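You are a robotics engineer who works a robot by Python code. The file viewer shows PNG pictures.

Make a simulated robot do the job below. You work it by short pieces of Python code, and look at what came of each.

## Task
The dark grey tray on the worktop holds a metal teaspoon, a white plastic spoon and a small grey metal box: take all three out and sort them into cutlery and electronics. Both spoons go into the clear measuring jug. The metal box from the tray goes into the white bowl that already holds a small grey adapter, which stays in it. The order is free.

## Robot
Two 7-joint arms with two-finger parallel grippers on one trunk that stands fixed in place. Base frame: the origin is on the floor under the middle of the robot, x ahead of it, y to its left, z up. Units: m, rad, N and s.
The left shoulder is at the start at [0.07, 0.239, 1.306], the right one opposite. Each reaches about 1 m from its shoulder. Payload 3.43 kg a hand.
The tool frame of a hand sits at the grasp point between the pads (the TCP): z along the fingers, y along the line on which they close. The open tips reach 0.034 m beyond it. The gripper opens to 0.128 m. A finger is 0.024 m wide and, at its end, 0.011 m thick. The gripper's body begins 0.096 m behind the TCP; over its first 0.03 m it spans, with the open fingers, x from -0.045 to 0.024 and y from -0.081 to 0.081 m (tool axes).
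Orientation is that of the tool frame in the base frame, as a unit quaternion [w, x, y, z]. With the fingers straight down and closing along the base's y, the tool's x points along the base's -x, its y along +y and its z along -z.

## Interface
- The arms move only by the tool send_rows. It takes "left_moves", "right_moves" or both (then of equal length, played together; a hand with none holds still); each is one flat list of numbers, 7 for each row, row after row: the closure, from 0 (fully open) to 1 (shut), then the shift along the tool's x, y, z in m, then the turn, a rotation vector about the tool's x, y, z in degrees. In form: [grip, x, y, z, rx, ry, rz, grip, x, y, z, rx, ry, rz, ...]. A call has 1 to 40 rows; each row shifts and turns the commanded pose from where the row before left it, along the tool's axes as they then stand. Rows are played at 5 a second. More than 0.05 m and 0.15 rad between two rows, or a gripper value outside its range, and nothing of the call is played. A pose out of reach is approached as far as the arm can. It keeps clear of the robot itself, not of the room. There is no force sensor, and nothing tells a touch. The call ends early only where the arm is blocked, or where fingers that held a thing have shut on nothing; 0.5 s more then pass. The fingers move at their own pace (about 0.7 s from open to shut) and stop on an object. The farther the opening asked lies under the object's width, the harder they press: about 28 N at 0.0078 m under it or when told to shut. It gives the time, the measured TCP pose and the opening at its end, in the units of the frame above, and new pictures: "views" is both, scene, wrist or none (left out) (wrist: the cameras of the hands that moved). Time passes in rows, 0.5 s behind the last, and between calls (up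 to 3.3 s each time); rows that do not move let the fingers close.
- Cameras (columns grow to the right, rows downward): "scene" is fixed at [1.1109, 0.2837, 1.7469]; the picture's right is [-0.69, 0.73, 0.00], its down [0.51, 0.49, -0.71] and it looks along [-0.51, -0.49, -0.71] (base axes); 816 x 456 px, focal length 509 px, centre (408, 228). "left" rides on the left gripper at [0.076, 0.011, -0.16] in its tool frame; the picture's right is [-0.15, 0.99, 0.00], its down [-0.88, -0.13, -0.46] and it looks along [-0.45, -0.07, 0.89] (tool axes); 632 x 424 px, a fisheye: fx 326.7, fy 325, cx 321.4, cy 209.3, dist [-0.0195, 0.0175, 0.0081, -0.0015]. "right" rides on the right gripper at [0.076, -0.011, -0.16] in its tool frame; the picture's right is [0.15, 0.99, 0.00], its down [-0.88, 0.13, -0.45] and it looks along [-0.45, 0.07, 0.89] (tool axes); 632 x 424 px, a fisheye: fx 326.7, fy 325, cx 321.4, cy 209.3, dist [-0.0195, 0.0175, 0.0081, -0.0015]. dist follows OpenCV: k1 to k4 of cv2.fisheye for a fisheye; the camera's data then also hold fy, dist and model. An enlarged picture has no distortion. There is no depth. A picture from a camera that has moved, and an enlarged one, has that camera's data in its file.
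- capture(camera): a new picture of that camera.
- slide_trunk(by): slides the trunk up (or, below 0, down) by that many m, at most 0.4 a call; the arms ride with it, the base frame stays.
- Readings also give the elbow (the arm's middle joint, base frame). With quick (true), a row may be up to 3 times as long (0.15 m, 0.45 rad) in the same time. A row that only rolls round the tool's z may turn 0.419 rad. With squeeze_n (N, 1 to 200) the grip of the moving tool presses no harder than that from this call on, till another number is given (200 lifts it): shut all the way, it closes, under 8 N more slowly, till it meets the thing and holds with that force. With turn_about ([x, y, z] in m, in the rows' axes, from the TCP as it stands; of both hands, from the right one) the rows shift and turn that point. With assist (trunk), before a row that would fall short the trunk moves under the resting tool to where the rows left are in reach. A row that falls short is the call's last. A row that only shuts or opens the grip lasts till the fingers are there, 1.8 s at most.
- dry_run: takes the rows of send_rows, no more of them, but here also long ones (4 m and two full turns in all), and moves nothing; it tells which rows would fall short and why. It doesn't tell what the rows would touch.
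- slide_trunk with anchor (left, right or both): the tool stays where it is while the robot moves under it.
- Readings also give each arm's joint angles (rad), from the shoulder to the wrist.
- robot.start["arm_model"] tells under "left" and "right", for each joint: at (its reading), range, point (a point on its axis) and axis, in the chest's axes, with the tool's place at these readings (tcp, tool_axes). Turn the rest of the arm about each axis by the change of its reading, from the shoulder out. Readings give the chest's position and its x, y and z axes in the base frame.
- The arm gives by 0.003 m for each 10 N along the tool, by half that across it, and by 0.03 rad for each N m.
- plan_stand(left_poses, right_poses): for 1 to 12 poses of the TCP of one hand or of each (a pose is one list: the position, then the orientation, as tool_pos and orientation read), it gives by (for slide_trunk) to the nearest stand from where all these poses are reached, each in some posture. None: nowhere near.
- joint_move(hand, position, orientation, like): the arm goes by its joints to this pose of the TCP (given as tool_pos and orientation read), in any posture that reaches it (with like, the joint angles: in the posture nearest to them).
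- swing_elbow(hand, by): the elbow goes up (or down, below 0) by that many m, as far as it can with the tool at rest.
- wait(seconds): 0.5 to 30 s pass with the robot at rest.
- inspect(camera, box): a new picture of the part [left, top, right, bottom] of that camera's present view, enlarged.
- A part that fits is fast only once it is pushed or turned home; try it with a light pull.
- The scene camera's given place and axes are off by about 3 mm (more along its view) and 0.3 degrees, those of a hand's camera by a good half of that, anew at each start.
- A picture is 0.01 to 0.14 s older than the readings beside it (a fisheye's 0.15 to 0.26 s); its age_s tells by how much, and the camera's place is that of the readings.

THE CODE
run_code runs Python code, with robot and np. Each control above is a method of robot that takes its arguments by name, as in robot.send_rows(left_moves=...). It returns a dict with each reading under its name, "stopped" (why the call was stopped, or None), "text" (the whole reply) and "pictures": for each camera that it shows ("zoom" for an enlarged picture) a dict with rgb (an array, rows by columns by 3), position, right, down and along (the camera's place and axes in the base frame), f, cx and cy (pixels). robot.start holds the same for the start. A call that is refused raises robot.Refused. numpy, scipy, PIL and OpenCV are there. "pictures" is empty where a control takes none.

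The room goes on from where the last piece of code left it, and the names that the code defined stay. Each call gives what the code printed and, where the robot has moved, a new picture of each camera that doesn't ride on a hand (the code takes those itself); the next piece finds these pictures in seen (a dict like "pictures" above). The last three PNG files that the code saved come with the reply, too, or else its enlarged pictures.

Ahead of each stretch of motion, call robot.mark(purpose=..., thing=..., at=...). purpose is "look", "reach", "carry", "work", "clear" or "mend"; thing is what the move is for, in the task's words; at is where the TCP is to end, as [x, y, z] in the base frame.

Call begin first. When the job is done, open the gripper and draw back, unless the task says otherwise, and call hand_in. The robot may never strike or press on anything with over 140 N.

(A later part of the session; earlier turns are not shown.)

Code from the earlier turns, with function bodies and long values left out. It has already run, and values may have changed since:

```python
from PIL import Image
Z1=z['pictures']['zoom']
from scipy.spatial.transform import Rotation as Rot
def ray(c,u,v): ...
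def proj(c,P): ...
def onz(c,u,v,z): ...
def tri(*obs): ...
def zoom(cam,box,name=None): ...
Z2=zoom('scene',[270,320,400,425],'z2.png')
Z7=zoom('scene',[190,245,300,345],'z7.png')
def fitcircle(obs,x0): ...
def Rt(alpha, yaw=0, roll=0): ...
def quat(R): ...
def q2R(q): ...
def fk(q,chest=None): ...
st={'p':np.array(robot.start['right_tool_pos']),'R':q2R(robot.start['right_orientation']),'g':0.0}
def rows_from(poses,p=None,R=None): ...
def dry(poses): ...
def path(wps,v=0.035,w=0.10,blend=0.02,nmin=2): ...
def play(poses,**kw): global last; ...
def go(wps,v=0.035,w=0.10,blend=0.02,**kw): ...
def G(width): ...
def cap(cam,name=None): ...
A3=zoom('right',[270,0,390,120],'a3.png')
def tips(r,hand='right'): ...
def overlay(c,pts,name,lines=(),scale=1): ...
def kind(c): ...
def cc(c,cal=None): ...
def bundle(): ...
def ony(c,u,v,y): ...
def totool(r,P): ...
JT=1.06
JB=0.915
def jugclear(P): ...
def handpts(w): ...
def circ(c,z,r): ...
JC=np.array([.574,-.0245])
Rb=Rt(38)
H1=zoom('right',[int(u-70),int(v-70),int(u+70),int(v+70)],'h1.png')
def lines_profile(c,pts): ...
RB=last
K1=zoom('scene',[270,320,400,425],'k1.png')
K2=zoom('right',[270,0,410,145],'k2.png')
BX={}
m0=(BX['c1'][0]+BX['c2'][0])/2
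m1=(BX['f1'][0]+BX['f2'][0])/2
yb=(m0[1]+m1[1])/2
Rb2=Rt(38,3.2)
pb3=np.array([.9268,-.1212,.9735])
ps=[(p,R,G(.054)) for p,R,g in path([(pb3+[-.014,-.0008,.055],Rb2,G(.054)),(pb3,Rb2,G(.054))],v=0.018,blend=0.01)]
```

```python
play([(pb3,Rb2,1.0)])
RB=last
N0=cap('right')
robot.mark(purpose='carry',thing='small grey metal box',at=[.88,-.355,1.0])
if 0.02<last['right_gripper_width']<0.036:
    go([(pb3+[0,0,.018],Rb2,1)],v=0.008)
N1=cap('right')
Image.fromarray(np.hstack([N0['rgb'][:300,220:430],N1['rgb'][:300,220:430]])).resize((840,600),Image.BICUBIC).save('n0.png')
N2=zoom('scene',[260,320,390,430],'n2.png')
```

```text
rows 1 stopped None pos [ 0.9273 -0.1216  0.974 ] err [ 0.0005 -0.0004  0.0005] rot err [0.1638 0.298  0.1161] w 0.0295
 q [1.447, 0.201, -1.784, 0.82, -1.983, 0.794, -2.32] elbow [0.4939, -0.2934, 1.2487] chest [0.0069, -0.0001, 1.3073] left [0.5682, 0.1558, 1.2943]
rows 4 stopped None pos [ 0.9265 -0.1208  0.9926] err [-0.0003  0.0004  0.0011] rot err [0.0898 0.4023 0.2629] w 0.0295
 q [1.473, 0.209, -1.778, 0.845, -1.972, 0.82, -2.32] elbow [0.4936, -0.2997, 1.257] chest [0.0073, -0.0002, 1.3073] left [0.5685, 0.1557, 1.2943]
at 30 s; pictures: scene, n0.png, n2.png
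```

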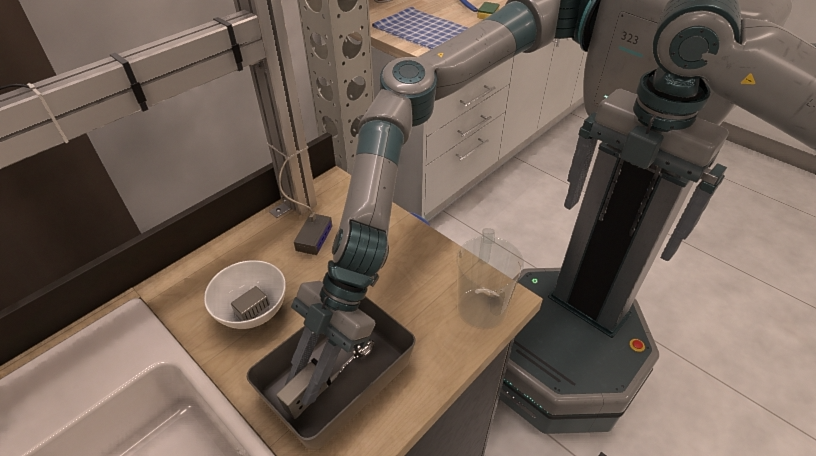

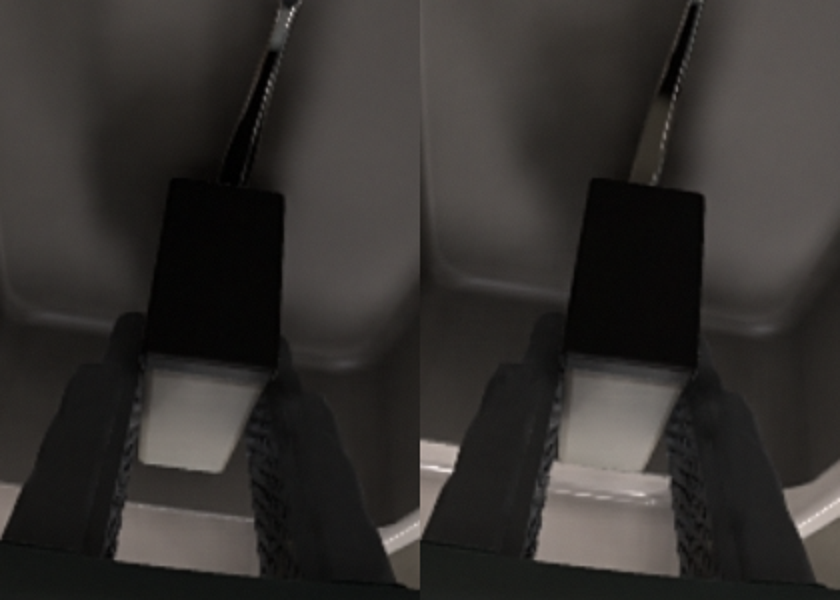

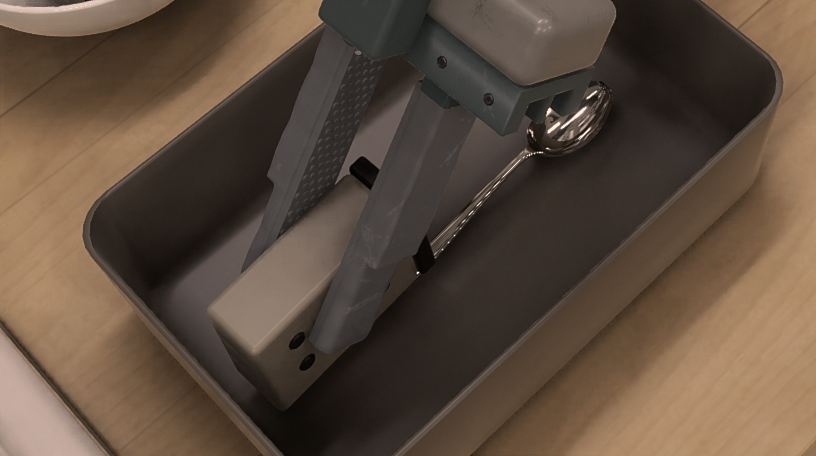

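```python
Rbox0=(Rot.from_euler('z',3.2,degrees=True)*Rot.from_euler('y',2.9,degrees=True)).as_matrix()
cb0=np.array([.9354,-.1209,.950]);HB=np.array([.0415,.015,.0272])
Rg=q2R(RB['right_orientation']);cbt=totool(RB,cb0);cbt[1]=0;Rbt=Rg.T@Rbox0
print(cbt,Rbt)
BC=np.array([.8897,-.3525])
PZ=np.array([.917,.925,.935,.945,.955,.965,.975,.983]);PR=np.array([.022,.037,.048,.055,.061,.0655,.069,.071])
zz=np.linspace(.917,.983,70);PRO=np.stack([np.interp(zz,PZ,PR),zz],1);PRO=np.vstack([PRO,[.073,.984],[.075,.983]])
def bowlclear(P):
    P=np.atleast_2d(P);r=np.linalg.norm(P[:,:2]-BC,axis=1)
    d=np.linalg.norm(np.stack([r,P[:,2]],1)[:,None]-PRO[None],axis=2).min(1)
    return np.where((P[:,2]<.983)&(r>np.interp(P[:,2],PZ,PR))&(r<.085),-d,d).min()
def adclear(P):
    q=np.abs(np.atleast_2d(P)-[.8897,-.352,.938])-[.0295,.0195,.0153]
    return (np.linalg.norm(np.maximum(q,0),axis=1)+np.minimum(q.max(1),0)).min()
g=np.linspace(-1,1,41)
BP=np.array([[a,b,c] for a in(-1,0,1) for b in(-1,1) for c in g]+[[a,b,c] for a in(-1,0,1) for b in g for c in(-1,1)])*(HB-.002)
def fingers(w): return np.array([[sx*.012,sy*(w/2+t*(0.008 if z>.031 else 0.011 if z>-.004 else .018)),z] for sx in(-1,1) for sy in(-1,1) for t in (0,1) for z in np.arange(.034,-.097,-.003)])
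def place(phi,lat,z,dx=0):
    Rbx=Rot.from_euler('x',-phi,degrees=True).as_matrix();R=Rbx@Rbt.T;c=np.array([BC[0]+dx,BC[1]-lat,z]);return c-R@cbt,R,c,Rbx
for phi in (35,40,45,50,55):
    best=None
    for z in np.arange(.965,1.0,.0005):
        for lat in np.arange(0,.035,.001):
            p,R,c,Rbx=place(phi,lat,z);X=c+BP@Rbx.T;Fp=p+fingers(.030)@R.T
            cl=np.array([bowlclear(X)-.002,adclear(X)-.002,bowlclear(Fp),adclear(Fp)])
            if (cl>[.001,.001,.003,.002]).all(): best=(z,lat,cl,p,(p+handpts(.03)[1]@R.T)[:,2].min())
        if best:break
    print(phi,best)
```

```text
[0.0082 0.     0.024 ] [[-0.7592  0.002  -0.6508]
 [ 0.0034  1.     -0.0008]
 [ 0.6508 -0.0029 -0.7592]]
35 (np.float64(0.9769999999999986), np.float64(0.022), array([0.0012, 0.0011, 0.0203, 0.0023]), array([ 0.8804, -0.3609,  0.9963]), np.float64(0.9970532097222979))
40 (np.float64(0.9779999999999985), np.float64(0.022), array([0.0017, 0.0032, 0.0164, 0.0022]), array([ 0.8804, -0.3593,  0.996 ]), np.float64(0.9882015265325014))
45 (np.float64(0.9789999999999984), np.float64(0.023), array([0.0015, 0.006 , 0.0127, 0.0023]), array([ 0.8804, -0.3588,  0.9956]), np.float64(0.9792722035659424))
50 (np.float64(0.9794999999999984), np.float64(0.024), array([0.0012, 0.0083, 0.0084, 0.0021]), array([ 0.8804, -0.3584,  0.9946]), np.float64(0.9698408089658855))
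55 (np.float64(0.9799999999999983), np.float64(0.025), array([0.001 , 0.0103, 0.0038, 0.0022]), array([ 0.8804, -0.3582,  0.9935]), np.float64(0.9604829266419773))
at 30 s; pictures: none, as the robot has not moved
```

```python
pp,Rp,cp,Rbx=place(42,.0215,.9785)
print(pp)
ps=path([(pb3+[-.004,0,.09],Rb2,1),(pp+[0,0,.075],Rp,1),(pp+[0,0,.04],Rp,1)],v=0.026,blend=0.015)
print([round((p+R@cbt+BP@(R@Rbt).T)[:,2].min(),3) for p,R,g in ps]);print([round(p[1],3) for p,R,g in ps])
r=dry(ps+[(pp,Rp,1)])
robot.mark(purpose='carry',thing='small grey metal box',at=list(map(float,pp)))
if 'every row is in reach' in r['text']: play(ps)
RO=last
O0=cap('right','o0.png')
O1=zoom('scene',[175,225,315,345],'o1.png')
O2=zoom('right',[190,0,450,250],'o2.png')
```

```text
[ 0.8804 -0.3582  0.996 ]
[np.float64(0.945), np.float64(0.96), np.float64(0.984), np.float64(1.004), np.float64(1.012), np.float64(1.013), np.float64(1.013), np.float64(1.014), np.float64(1.016), np.float64(1.017), np.float64(1.019), np.float64(1.021), np.float64(1.023), np.float64(1.02), np.float64(1.006), np.float64(0.995), np.float64(0.991)]
[np.float64(-0.121), np.float64(-0.121), np.float64(-0.121), np.float64(-0.125), np.float64(-0.142), np.float64(-0.165), np.float64(-0.189), np.float64(-0.213), np.float64(-0.237), np.float64(-0.261), np.float64(-0.285), np.float64(-0.309), np.float64(-0.333), np.float64(-0.352), np.float64(-0.357), np.float64(-0.358), np.float64(-0.358)]
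every row is in reach
rows 17 stopped None pos [ 0.88   -0.3583  1.0365] err [-0.0004 -0.0001  0.0005] rot err [0.2607 0.2389 0.0672] w 0.0295
 q [1.637, 0.466, -2.117, 1.229, -2.412, 1.15, -2.224] elbow [0.4631, -0.4072, 1.3153] chest [0.0075, 0.0008, 1.3068] left [0.5684, 0.1537, 1.2943]
at 34 s; pictures: scene, o0.png, o1.png, o2.png
```

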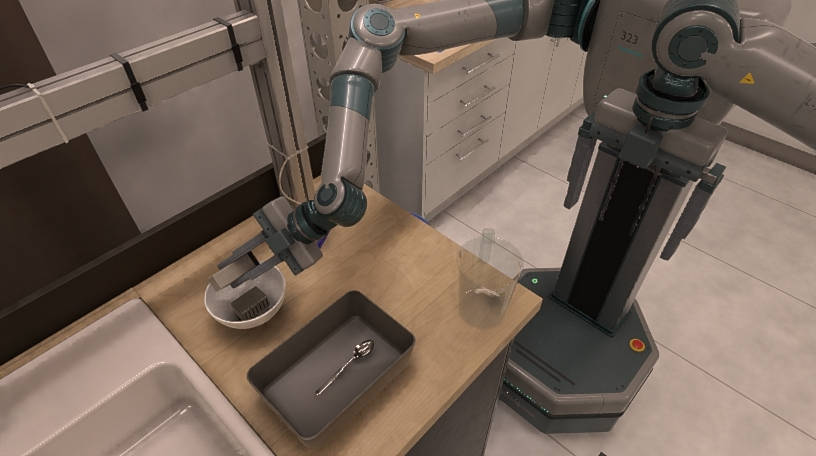

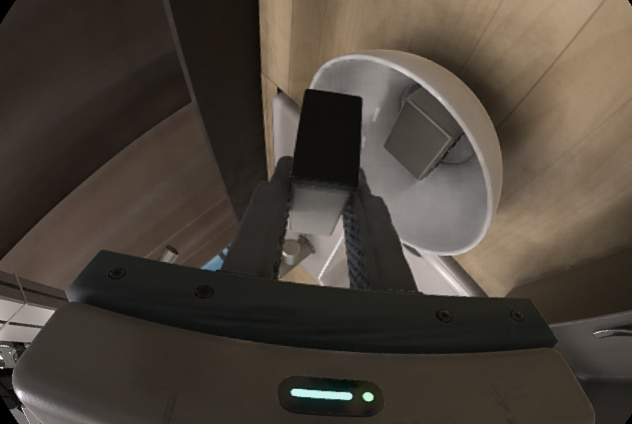

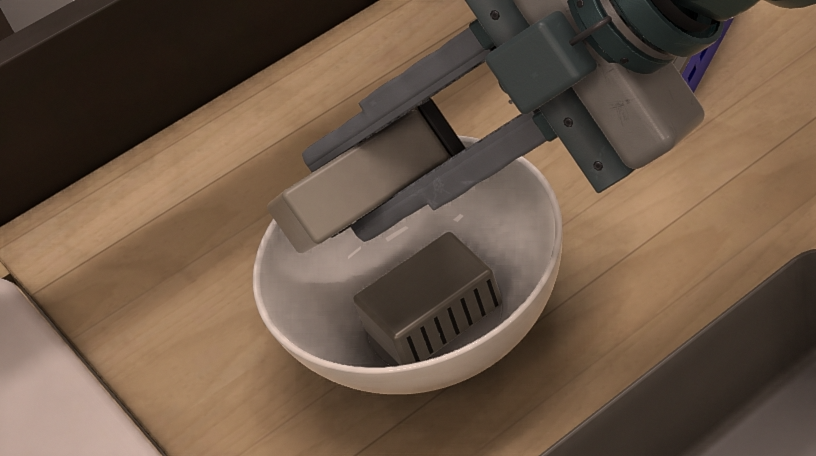

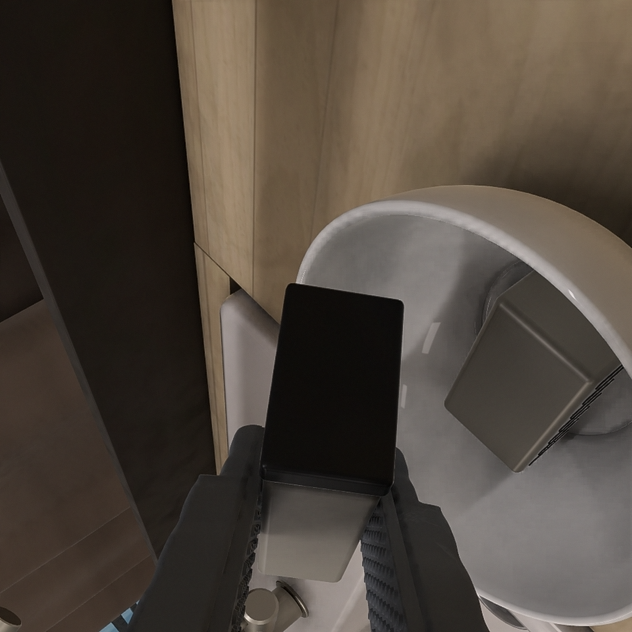

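```python
def boxlines(c,R,H):
    V={(a,b,d):c+R@(H*[a,b,d]) for a in(-1,1) for b in(-1,1) for d in(-1,1)}
    return [[V[k],V[m]] for k in V for m in V if sum(np.array(k)!=np.array(m))==1]
pm=np.array(RO['right_tool_pos']);Rm=q2R(RO['right_orientation'])
Ls=boxlines(pm+Rm@cbt,Rm@Rbt,HB)+boxlines(np.array([.8897,-.352,.938]),np.eye(3),np.array([.0295,.0195,.0153]))
O3=zoom('right',[280,30,520,270])
overlay(cc(O3),circ(BC,.983,.073),'o3.png',Ls)
overlay(cc(O1),circ(BC,.983,.073),'o1.png',Ls)
print('adapter',[tri((cc(Z7),*a),(cc(O2),*b)) for a,b in [((343,266),(445,404)),((457,186),(500,298)),((509,234),(590,380)),((393,315),(516,470))]])
```

```text
adapter [(array([ 0.9187, -0.3696,  0.9532]), [0.0007, 0.0007]), (array([ 0.861 , -0.3698,  0.9538]), [0.0008, 0.0008]), (array([ 0.8612, -0.3329,  0.9539]), [0.0001, 0.0001]), (array([ 0.9184, -0.3328,  0.9532]), [0.0008, 0.0008])]
at 34 s; pictures: o3.png, o1.png
```

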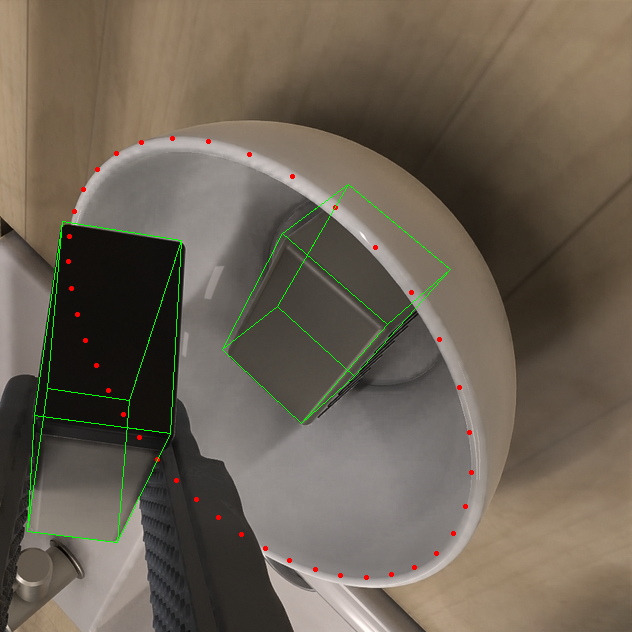

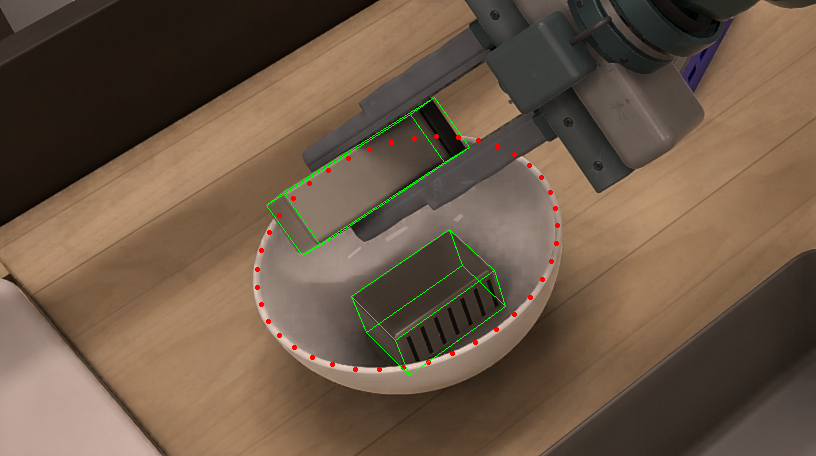

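```python
pp2=pp+[.0008,.001,.0003]
go([(pp2,Rp,1)],v=0.011)
P0=cap('right','p0.png')
P1=zoom('scene',[175,225,315,345],'p1.png')
P2=zoom('right',[230,20,470,260],'p2.png')
```

```text
rows 7 stopped None pos [ 0.8806 -0.3555  0.9967] err [-0.0006  0.0017  0.0004] rot err [ 0.1863  0.1616 -0.1334] w 0.0295
 q [1.573, 0.44, -2.128, 1.176, -2.449, 1.117, -2.183] elbow [0.4656, -0.3965, 1.2921] chest [0.0073, 0.0012, 1.3068] left [0.5682, 0.1541, 1.2944]
at 36 s; pictures: scene, p0.png, p1.png, p2.png
```

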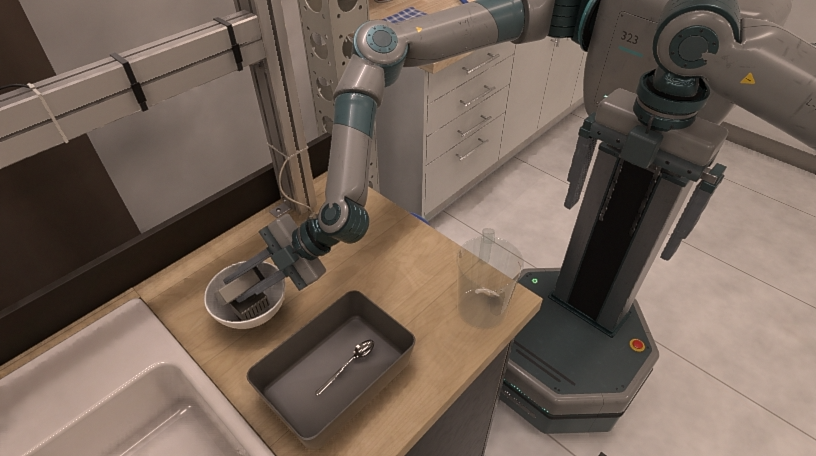

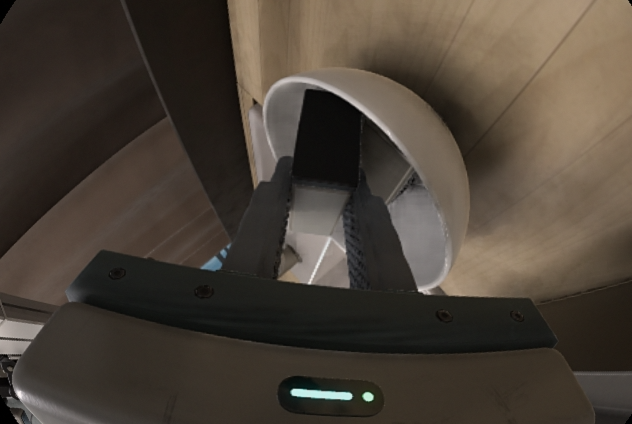

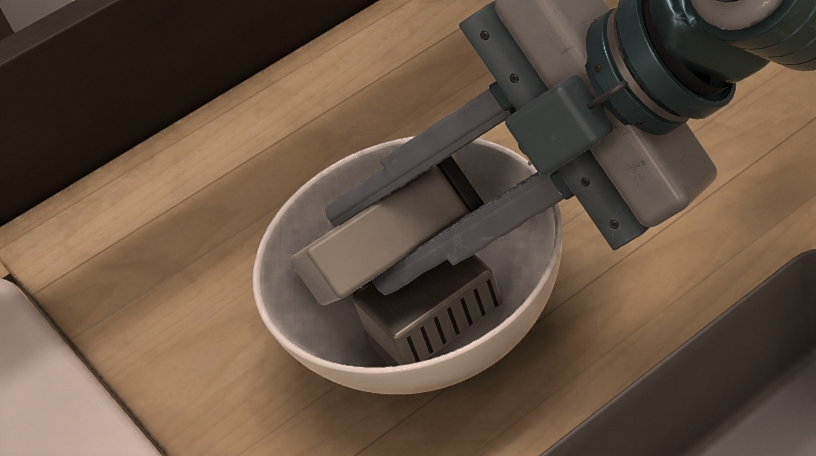

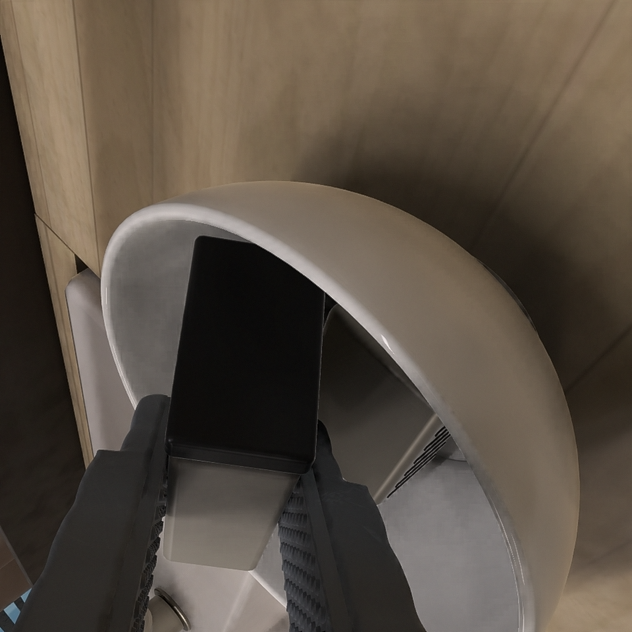

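```python
pp3=pp2+[0,-.002,0]
pout=pp3-0.075*Rp[:,2]+[0,0,.004]
robot.mark(purpose='clear',thing='small grey metal box',at=list(map(float,pout)))
ps=[(pp3,Rp,1),(pp3,Rp,G(.036)),(pp3-0.003*Rp[:,2],Rp,G(.040))]
for d,up in [(.009,0),(.018,0),(.030,0),(.044,0),(.058,.001),(.069,.003),(.075,.004)]:
    ps.append((pp3-d*Rp[:,2]+[0,0,up],Rp,G(.044)))
print([(round(bowlclear(p+fingers((1-g)*.128 if g<1 else .03)@R.T),4),round(adclear(p+fingers((1-g)*.128 if g<1 else .03)@R.T),4)) for p,R,g in ps])
play(ps)
Q0=cap('right','q0.png')
Q1=zoom('scene',[175,225,315,345],'q1.png')
Q2=zoom('scene',[295,325,405,405],'q2.png')
```

```text
[(np.float64(0.0157), np.float64(0.0026)), (np.float64(0.0133), np.float64(0.0006)), (np.float64(0.0117), np.float64(0.001)), (np.float64(0.01), np.float64(0.003)), (np.float64(0.01), np.float64(0.0081)), (np.float64(0.01), np.float64(0.0148)), (np.float64(0.01), np.float64(0.0227)), (np.float64(0.0165), np.float64(0.0319)), (np.float64(0.0182), np.float64(0.042)), (np.float64(0.019), np.float64(0.0479))]
rows 10 stopped None pos [ 0.8325 -0.3203  1.0435] err [0.0001 0.0006 0.0011] rot err [ 0.0332  0.2849 -0.1207] w 0.0442
 q [1.676, 0.487, -2.121, 1.456, -2.436, 1.304, -2.107] elbow [0.4626, -0.4171, 1.3314] chest [0.0071, 0.0011, 1.3068] left [0.5684, 0.1539, 1.2943]
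at 39 s; pictures: scene, q0.png, q1.png, q2.png
```

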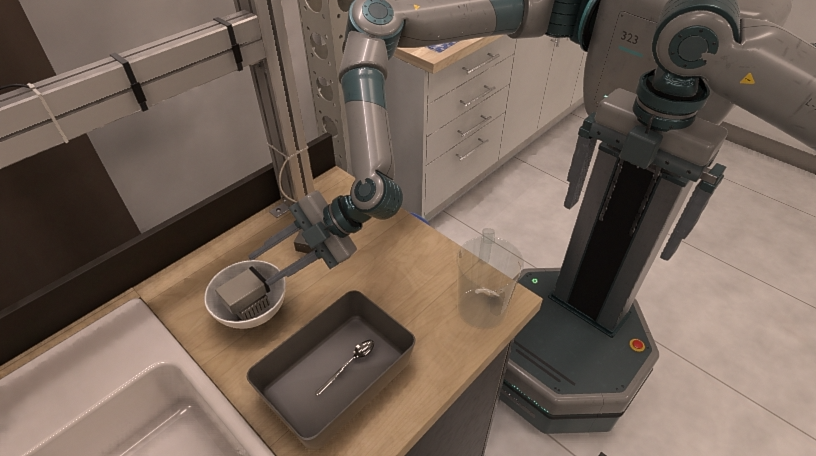

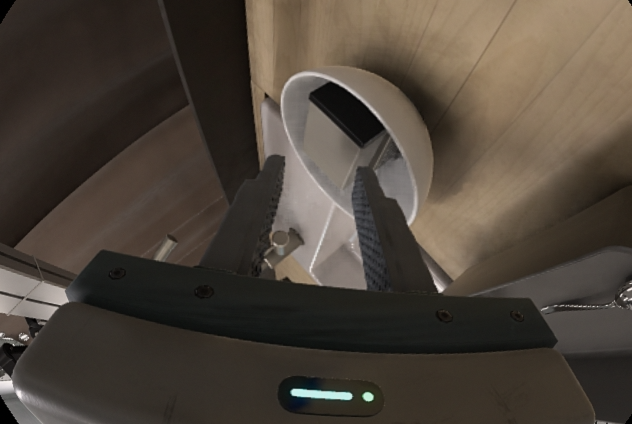

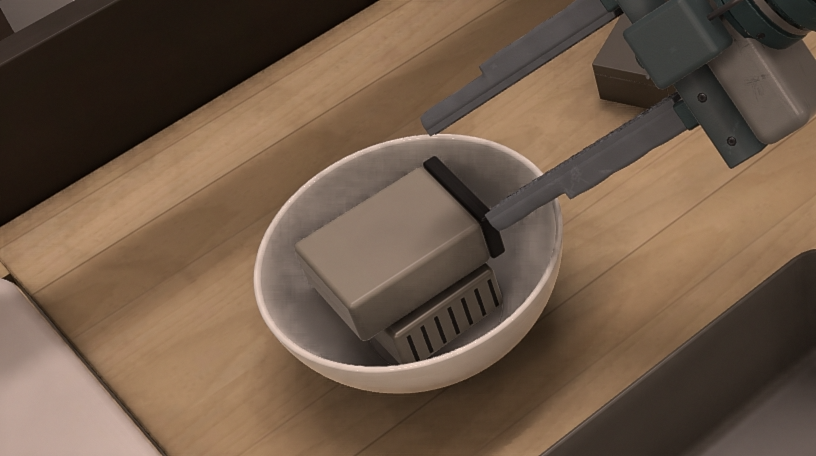

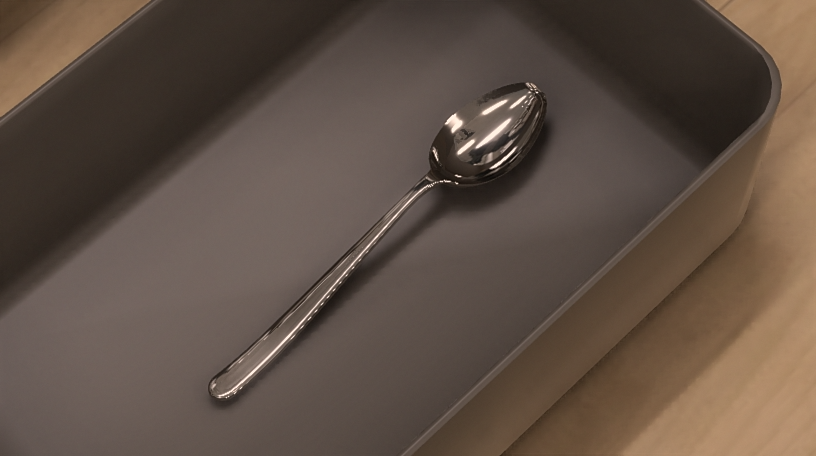

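```python
SPX=[(214,397),(222,389),(260,352),(300,313),(340,272),(370,238),(400,207),(420,189),(434,178),(490,134),(538,86)]
for u,v in SPX:print(ony(cc(Q2),u,v,-.1225))
Q3=zoom('left',[170,225,270,325],'q3.png')
Q4=zoom('left',[110,50,290,210],'q4.png')
Q5=zoom('scene',[430,215,560,335],'q5.png')
print('box far bottom corner',ony(cc(K1),241,449,-.1035),ony(cc(Z2),231,451,-.107))
print('handle at cap',tri((cc(Z2),385,268),(cc(H1),353,62)))
```

```text
[ 0.9182 -0.1225  0.9185]
[ 0.915  -0.1225  0.919 ]
[ 0.8997 -0.1225  0.9208]
[ 0.8833 -0.1225  0.9228]
[ 0.8666 -0.1225  0.9259]
[ 0.8536 -0.1225  0.9299]
[ 0.8407 -0.1225  0.9324]
[ 0.8322 -0.1225  0.9327]
[ 0.8263 -0.1225  0.9321]
[ 0.8023 -0.1225  0.9294]
[ 0.7806 -0.1225  0.9327]
box far bottom corner [ 0.9739 -0.1035  0.9247] [ 0.9765 -0.107   0.9219]
handle at cap (array([ 0.8897, -0.12  ,  0.9299]), [0.0019, 0.0019])
at 39 s; pictures: q3.png, q4.png, q5.png
```

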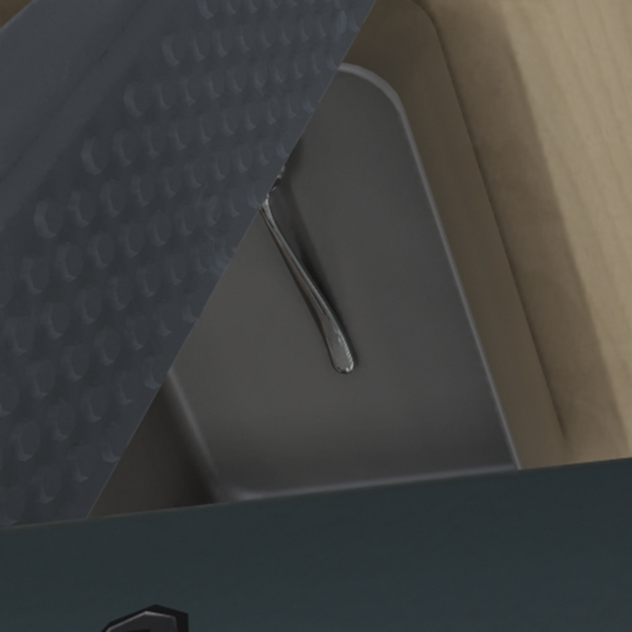

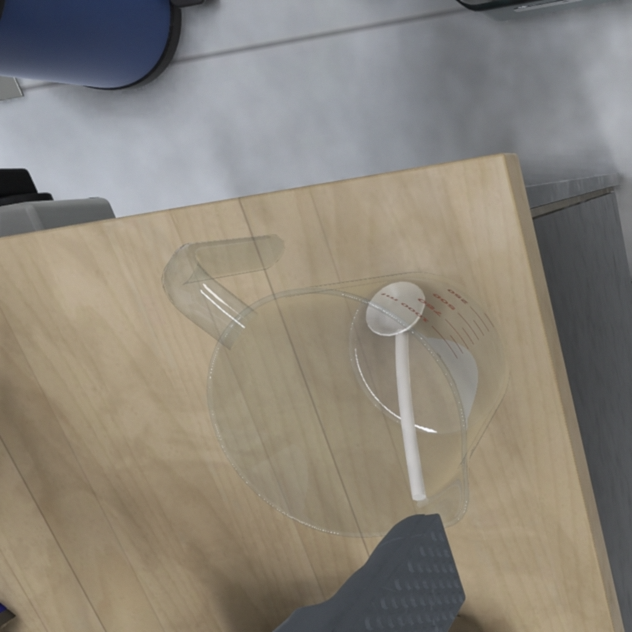

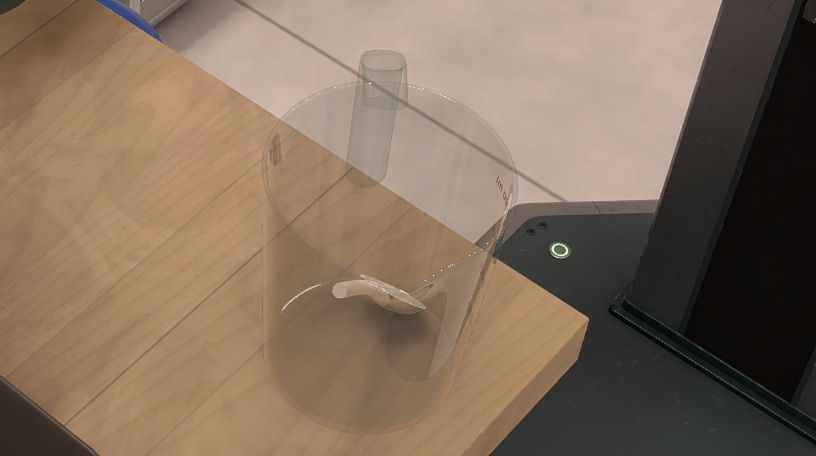

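```python
WS=[tri((cc(Q5),338,290),(cc(Q4),419,497)),tri((cc(Q5),393,294),(cc(Q4),396,308))];print(WS)
print('tea end',tri((cc(Q2),214,397),(cc(Q3),347,373)))
Rs=Rt(48);psp=np.array([.8248,-.1225,.953]);pre=psp+[-.012,0,.04]
Rk=Rt(-20,-76)
ps=path([([.803,-.135,1.062],Rt(47,0,-2),G(.03)),(pre,Rs,G(.026))],v=0.032,blend=0.018)
print([(round(p[1],3),round((p+np.vstack(handpts((1-g)*.128))@R.T)[:,2].min(),3)) for p,R,g in ps])
r=dry(ps+[(psp,Rs,1),(psp+[0,0,.12],Rs,1),([.57,-.01,1.2],Rk,1),([.57,-.01,1.02],Rk,1)])
robot.mark(purpose='reach',thing='metal teaspoon',at=list(map(float,psp)))
if 'every row is in reach' in r['text']: play(ps)
RS0=last
S1=cap('right','s1.png')
S2=zoom('scene',[295,325,405,405],'s2.png')
S3=zoom('right',[265,65,385,185],'s3.png')
```

```text
[(array([ 0.6251, -0.0123,  1.0294]), [0.0, 0.0]), (array([ 0.5394, -0.0312,  0.9293]), [0.0004, 0.0004])]
tea end (array([ 0.9184, -0.1224,  0.9197]), [0.0004, 0.0004])
[(np.float64(-0.316), np.float64(0.996)), (np.float64(-0.3), np.float64(0.998)), (np.float64(-0.274), np.float64(1.002)), (np.float64(-0.247), np.float64(1.007)), (np.float64(-0.221), np.float64(1.011)), (np.float64(-0.195), np.float64(1.016)), (np.float64(-0.169), np.float64(1.021)), (np.float64(-0.145), np.float64(1.023)), (np.float64(-0.132), np.float64(1.006)), (np.float64(-0.126), np.float64(0.981)), (np.float64(-0.123), np.float64(0.966)), (np.float64(-0.122), np.float64(0.961))]
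every row is in reach
rows 12 stopped None pos [ 0.8131 -0.1227  0.9932] err [ 0.0003 -0.0002  0.0002] rot err [ 0.1046 -0.0064 -0.0466] w 0.0272
 q [1.475, 0.45, -1.841, 1.559, -2.557, 1.042, -1.618] elbow [0.4686, -0.3979, 1.2623] chest [0.0071, 0.0013, 1.3068] left [0.5682, 0.1541, 1.2944]
at 41 s; pictures: scene, s1.png, s2.png, s3.png
```

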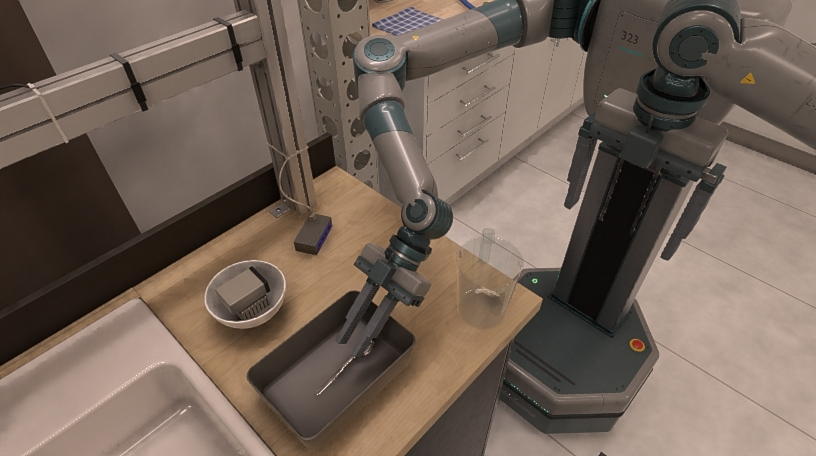

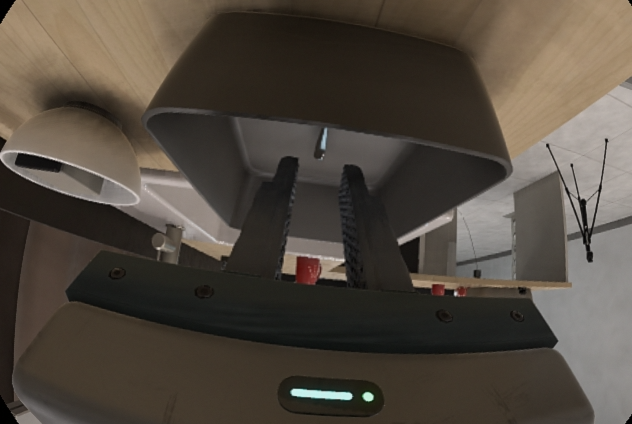

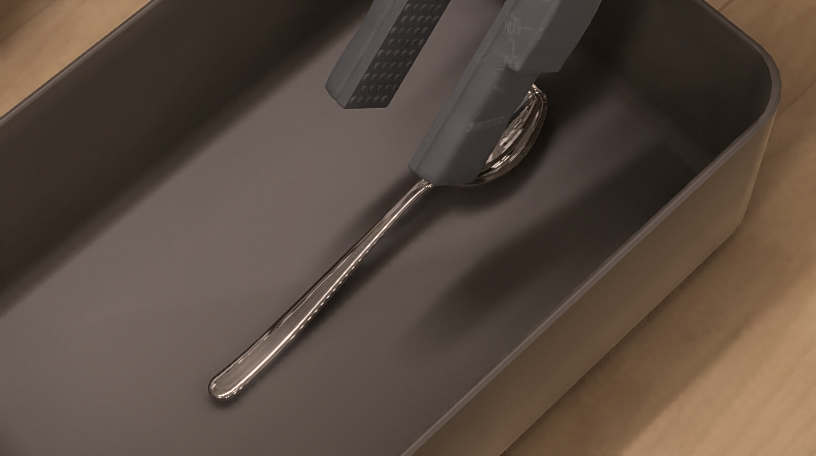

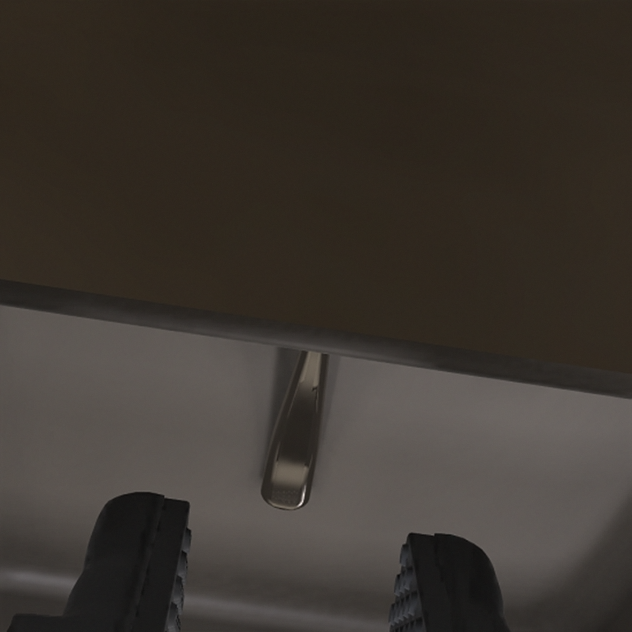

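```python
print('tea end',tri((cc(Q2),214,397),(cc(S3),284,508)),tri((cc(Q2),214,397),(cc(S3),284,508),(cc(Q3),347,373)))
print(onz(cc(S3),314,355,.927))
for z in (.975,.98,.985):print(z,onz(cc(S3),316,340,z),onz(cc(Z1),570,78,z),onz(cc(A3),316,38,z))
rim=np.array([.746,-.1225,.981]);print('rim in tool',Rs.T@(rim-psp))
T=tips(RS0);print([proj(cc(S2),T[i]) for i in (0,1,4)],'seen (344,108),(387,107),(409,166)')
```

```text
tea end (array([ 0.919 , -0.1205,  0.922 ]), [0.0003, 0.0003]) (array([ 0.9182, -0.1211,  0.9217]), [0.0008, 0.001, 0.0013])
[ 0.8498 -0.1214  0.927 ]
0.975 [ 0.7614 -0.1257  0.975 ] [ 0.7392 -0.1251  0.975 ] [ 0.7478 -0.1303  0.975 ]
0.98 [ 0.7526 -0.1261  0.98  ] [ 0.7416 -0.1224  0.98  ] [ 0.7466 -0.1303  0.98  ]
0.985 [ 0.7438 -0.1265  0.985 ] [ 0.744  -0.1198  0.985 ] [ 0.7455 -0.1303  0.985 ]
rim in tool [ 0.0319  0.     -0.0773]
[array([341.9661, 110.729 ]), array([386.7108, 109.1734]), array([401.9756, 164.8176])] seen (344,108),(387,107),(409,166)
at 41 s; pictures: none, as the robot has not moved
```

```python
psp=np.array([.826,-.1213,.9538])
go([(psp,Rs,G(.024))],v=0.012)
T1=zoom('scene',[295,325,405,405],'t1.png')
ok=last['stopped'] is None and np.linalg.norm(np.array(last['right_tool_pos'])-psp)<0.003
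if ok:
    play([(psp,Rs,1.0)]);RS=last
    T2=zoom('scene',[295,325,405,405],'t2.png')
    if last['right_gripper_width']>0.0015:
        robot.mark(purpose='carry',thing='metal teaspoon',at=[.57,-.007,1.02])
        go([(psp+[0,0,.02],Rs,1)],v=0.009)
        T3=zoom('scene',[295,325,405,405],'t3.png')
```

```text
rows 7 stopped None pos [ 0.825  -0.1217  0.9537] err [-0.001  -0.0004 -0.0001] rot err [ 0.058  -0.0064 -0.1512] w 0.0243
 q [1.415, 0.415, -1.85, 1.457, -2.599, 0.979, -1.614] elbow [0.4667, -0.3846, 1.2347] chest [0.0073, 0.0003, 1.3073] left [0.5683, 0.1542, 1.2943]
rows 1 stopped None pos [ 0.8249 -0.1214  0.9536] err [-0.0011 -0.0001 -0.0002] rot err [ 0.058  -0.0064 -0.1512] w 0.0046
 q [1.415, 0.414, -1.85, 1.457, -2.599, 0.981, -1.614] elbow [0.4682, -0.3829, 1.2364] chest [0.0072, 0.0003, 1.3073] left [0.5694, 0.1548, 1.294]
rows 4 stopped None pos [ 0.8258 -0.121   0.9736] err [-0.0002  0.0003 -0.0002] rot err [ 0.0581  0.0983 -0.1513] w 0.0045
 q [1.445, 0.422, -1.843, 1.484, -2.567, 1.0, -1.63] elbow [0.4689, -0.3867, 1.2468] chest [0.0073, 0.0003, 1.3073] left [0.5694, 0.1547, 1.294]
at 46 s; pictures: scene, t1.png, t2.png, t3.png
```

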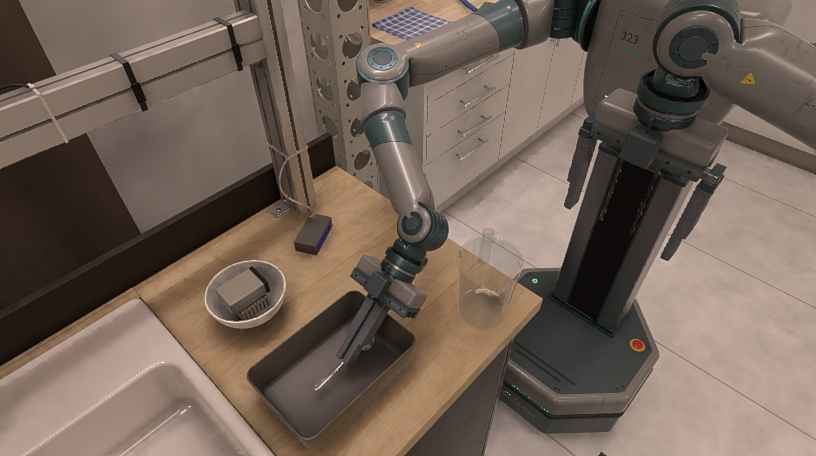

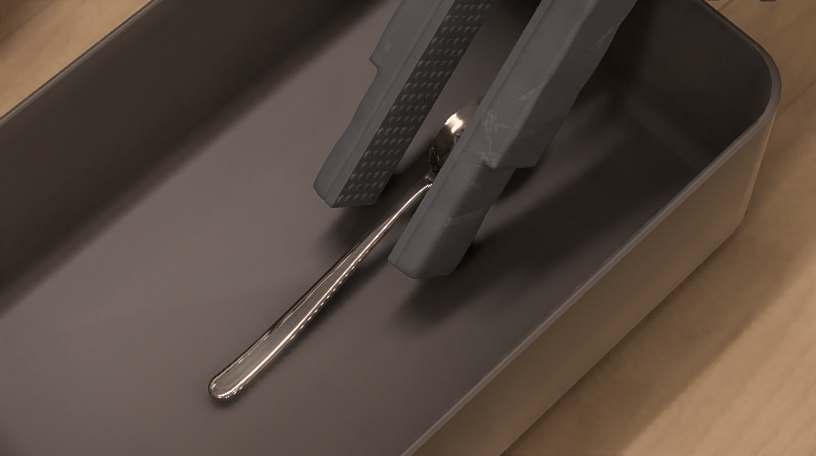

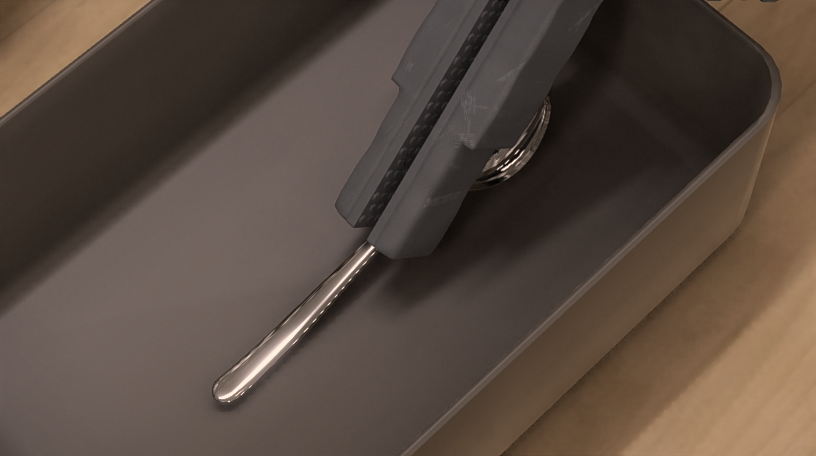

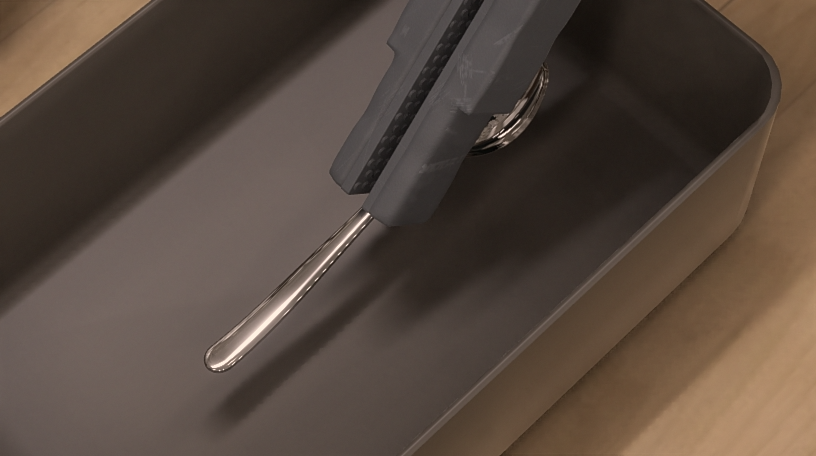

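```python
TW=[ony(cc(Q2),u,v,-.1213) for u,v in SPX]+[np.array([.803,-.1213+s*.015,.932]) for s in(-1,1)]+[np.array([.803,-.1213,.921]),np.array([.79,-.1213,.925])]+[np.array([.788,-.1213+s*.009,.933]) for s in(-1,1)]
TS=np.array([totool(RS,P) for P in TW]);print(TS[[0,8,10]])
TSd=np.vstack([TS]+[TS[i]+(TS[i+1]-TS[i])*t for i in range(10) for t in(.33,.66)])
a,b=WS[1][0],WS[0][0];dw=(b-a)/np.linalg.norm(b-a);sw=np.cross([0,0,1],dw);sw/=np.linalg.norm(sw);nw=np.cross(dw,sw)
WP=np.array([a+(b-a)*t+nw*.004*np.sin(np.pi*t) for t in np.linspace(0,1,30)]+[a+.015*(np.cos(t)*dw+np.sin(t)*sw) for t in np.linspace(0,6.28,16)])
def jugc(P):
    r=np.linalg.norm(P[:,:2]-JC,axis=1);A=np.array([.047,JB]);Bq=np.array([.058,JT]);X=np.stack([r,P[:,2]],1)
    t=np.clip((X-A)@(Bq-A)/((Bq-A)@(Bq-A)),0,1);Q=A+t[:,None]*(Bq-A);d=np.linalg.norm(X-Q,axis=1)
    return np.where((P[:,2]<JT)&(r>Q[:,0])&(r<.075),-d,d).min()
def whc(P): return np.linalg.norm(P[:,None]-WP[None],axis=2).min()-.004
def clear_all(p,R,w):
    S=p+TSd@R.T;Fp=p+fingers(w)@R.T
    return np.array([jugc(S),whc(S),jugc(Fp),whc(Fp)])
for yaw in (-78,-60,-45):
  for th in (15,20,25,30):
    R=Rt(-th,yaw);z=JB+.004-(TS@R.T)[:,2].min();best=(-1,)
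    for dx in np.arange(-.03,.021,.002):
        for dy in np.arange(0,.04,.002):
            p=np.array([JC[0]+dx,JC[1]+dy,z]);c=clear_all(p,R,.016)
            if c.min()>best[0]:best=(c.min(),p,c,p+R@TS[0],p+R@TS[10])
    print(yaw,th,*best[1:])
```

```text
[[-0.0385  0.0001  0.0916]
 [ 0.0127  0.0001  0.0145]
 [ 0.0428  0.0002 -0.0198]]
-78 15 [ 0.556  -0.0185  1.0175] [0.0027 0.0037 0.0076 0.0032] [ 0.5589 -0.0317  0.919 ] [0.5487 0.0169 1.0477]
-78 20 [ 0.556  -0.0185  1.0183] [0.0047 0.0067 0.0065 0.0053] [ 0.5571 -0.0232  0.919 ] [0.5492 0.0142 1.0515]
-78 25 [ 0.558  -0.0185  1.0183] [0.0068 0.011  0.0069 0.0063] [ 0.5573 -0.0148  0.919 ] [0.5519 0.0113 1.0544]
-78 30 [ 0.56   -0.0185  1.0176] [0.009  0.0157 0.007  0.0067] [ 0.5575 -0.0063  0.919 ] [0.5545 0.0081 1.0562]
-60 15 [ 0.57   -0.0145  1.0175] [0.0041 0.009  0.0168 0.0044] [ 0.5768 -0.0261  0.919 ] [0.5521 0.0169 1.0477]
-60 20 [ 0.564  -0.0185  1.0183] [0.0064 0.0086 0.0131 0.0061] [ 0.5665 -0.0227  0.919 ] [0.5475 0.0105 1.0515]
-60 25 [ 0.564  -0.0185  1.0183] [0.0076 0.0132 0.0113 0.0076] [ 0.5622 -0.0152  0.919 ] [0.549  0.0079 1.0544]
-60 30 [ 0.562  -0.0205  1.0176] [0.0092 0.0117 0.0088 0.0088] [ 0.5559 -0.0097  0.919 ] [0.5486 0.0031 1.0562]
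-45 15 [ 0.568  -0.0165  1.0175] [0.0049 0.0066 0.0175 0.0058] [ 0.5776 -0.026   0.919 ] [0.5426 0.0092 1.0477]
-45 20 [ 0.57   -0.0165  1.0183] [0.0083 0.0096 0.0161 0.0072] [ 0.5735 -0.0199  0.919 ] [0.5465 0.0073 1.0515]
-45 25 [ 0.57   -0.0165  1.0183] [0.0095 0.0132 0.0142 0.0093] [ 0.5674 -0.0137  0.919 ] [0.5486 0.0051 1.0544]
-45 30 [ 0.566  -0.0205  1.0176] [0.0109 0.0112 0.0125 0.01  ] [ 0.5573 -0.0116  0.919 ] [ 0.5469 -0.0012  1.0562]
at 46 s; pictures: none, as the robot has not moved
```

```python
Rk=Rt(-26,-45);pk=np.array([.569,-.0168,1.019]);hov=np.array([.568,-.011,1.185]);mid=np.array([.568,-.0125,1.07])
for z in np.arange(1.185,1.018,-.0165):
    p=np.array([np.interp(z,[pk[2],mid[2],hov[2]],[pk[k],mid[k],hov[k]]) for k in range(3)]);print(round(z,3),clear_all(p,Rk,.005))
ps=path([(psp+[-.005,0,.11],Rt(44),1),([.66,-.05,1.20],Rt(-5,-30),1),(hov+[0,0,.012],Rk,1),(hov-[0,0,.015],Rk,1)],v=0.036,w=0.115,blend=0.018)
LP=np.array([[.568+a,y,z] for a in(-.012,.012) for y,z in [(.079,1.26),(.072,1.30),(.072,1.35),(.072,1.39),(.072,1.42)]])
HP=np.vstack(list(handpts(.005))+[[[.076,-.011,-.16]]])
for p,R,g in ps:
    S=p+TSd@R.T;X=p+HP@R.T
    print(p,round(S[:,2].min(),3),round(jugc(S),3),round(jugc(X),3),round(np.linalg.norm(X[:,None]-LP[None],axis=2).min(),3))
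r=dry(ps+[(mid,Rk,1),(pk,Rk,1)])
```

```text
1.185 [0.0458 0.0791 0.0955 0.1273]
1.168 [0.0392 0.0674 0.0804 0.1125]
1.152 [0.0368 0.056  0.066  0.0981]
1.136 [0.0345 0.0449 0.0527 0.0845]
1.119 [0.0327 0.0343 0.0374 0.072 ]
1.103 [0.0314 0.0247 0.0238 0.0606]
1.086 [0.0304 0.0169 0.0167 0.0495]
1.07 [0.0229 0.0128 0.0156 0.0388]
1.053 [0.0103 0.0128 0.0158 0.0283]
1.037 [0.0094 0.0133 0.0159 0.0192]
1.02 [0.0094 0.0137 0.0161 0.0109]
[ 0.8256 -0.1213  0.9808] 0.948 0.178 0.079 0.272
[ 0.8245 -0.1213  1.0017] 0.967 0.175 0.077 0.259
[ 0.8223 -0.1212  1.0363] 0.999 0.17 0.084 0.237
[ 0.8152 -0.1186  1.0649] 1.023 0.159 0.1 0.213
[ 0.799  -0.1115  1.0824] 1.033 0.14 0.116 0.19
[ 0.7809 -0.1036  1.0977] 1.04 0.123 0.138 0.17
[ 0.7629 -0.0956  1.113 ] 1.048 0.109 0.138 0.154
[ 0.7448 -0.0876  1.1283] 1.056 0.099 0.127 0.143
[ 0.7268 -0.0796  1.1435] 1.065 0.096 0.111 0.136
[ 0.7087 -0.0716  1.1588] 1.075 0.099 0.1 0.127
[ 0.6906 -0.0636  1.1741] 1.086 0.102 0.095 0.119
[ 0.6725 -0.0555  1.189 ] 1.097 0.088 0.1 0.108
[ 0.6526 -0.0469  1.1984] 1.103 0.067 0.106 0.102
[ 0.6302 -0.0374  1.199 ] 1.101 0.045 0.103 0.098
[ 0.6074 -0.0277  1.1983] 1.099 0.042 0.103 0.089
[ 0.585  -0.0182  1.1969] 1.098 0.058 0.106 0.079
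[ 0.5716 -0.0125  1.1879] 1.089 0.051 0.098 0.074
[ 0.5685 -0.0112  1.175 ] 1.076 0.042 0.085 0.076
[ 0.568 -0.011  1.17 ] 1.071 0.039 0.081 0.076
every row is in reach
at 46 s; pictures: scene
```

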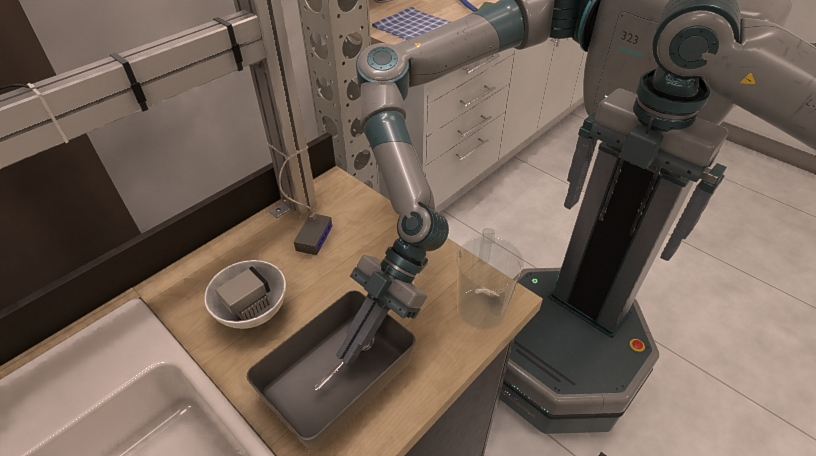

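```python
robot.mark(purpose='carry',thing='metal teaspoon',at=list(map(float,pk)))
play(ps)
pm=np.array(last['right_tool_pos']);Rm=q2R(last['right_orientation'])
U0=cap('right');overlay(cc(U0),list(pm+TS[[0,8,10]]@Rm.T)+circ(JC,1.06,.06)+[WP[0],WP[29]],'u0.png',scale=2)
U1=zoom('scene',[420,180,570,335]);overlay(cc(U1),list(pm+TS[[0,8,10]]@Rm.T),'u1.png')
U2=zoom('left',[70,50,290,230]);overlay(cc(U2),list(pm+TS[[0,8,10]]@Rm.T),'u2.png')
```

```text
rows 19 stopped None pos [ 0.566  -0.0112  1.171 ] err [-0.002  -0.0002  0.001 ] rot err [ 0.1053 -0.1421 -0.1068] w 0.0045
 q [1.649, 0.407, -1.473, 1.573, -1.086, 1.52, -1.168] elbow [0.4774, -0.3768, 1.3387] chest [0.0055, 0.0003, 1.3059] left [0.5695, 0.1548, 1.2939]
at 50 s; pictures: scene, u0.png, u1.png, u2.png
```

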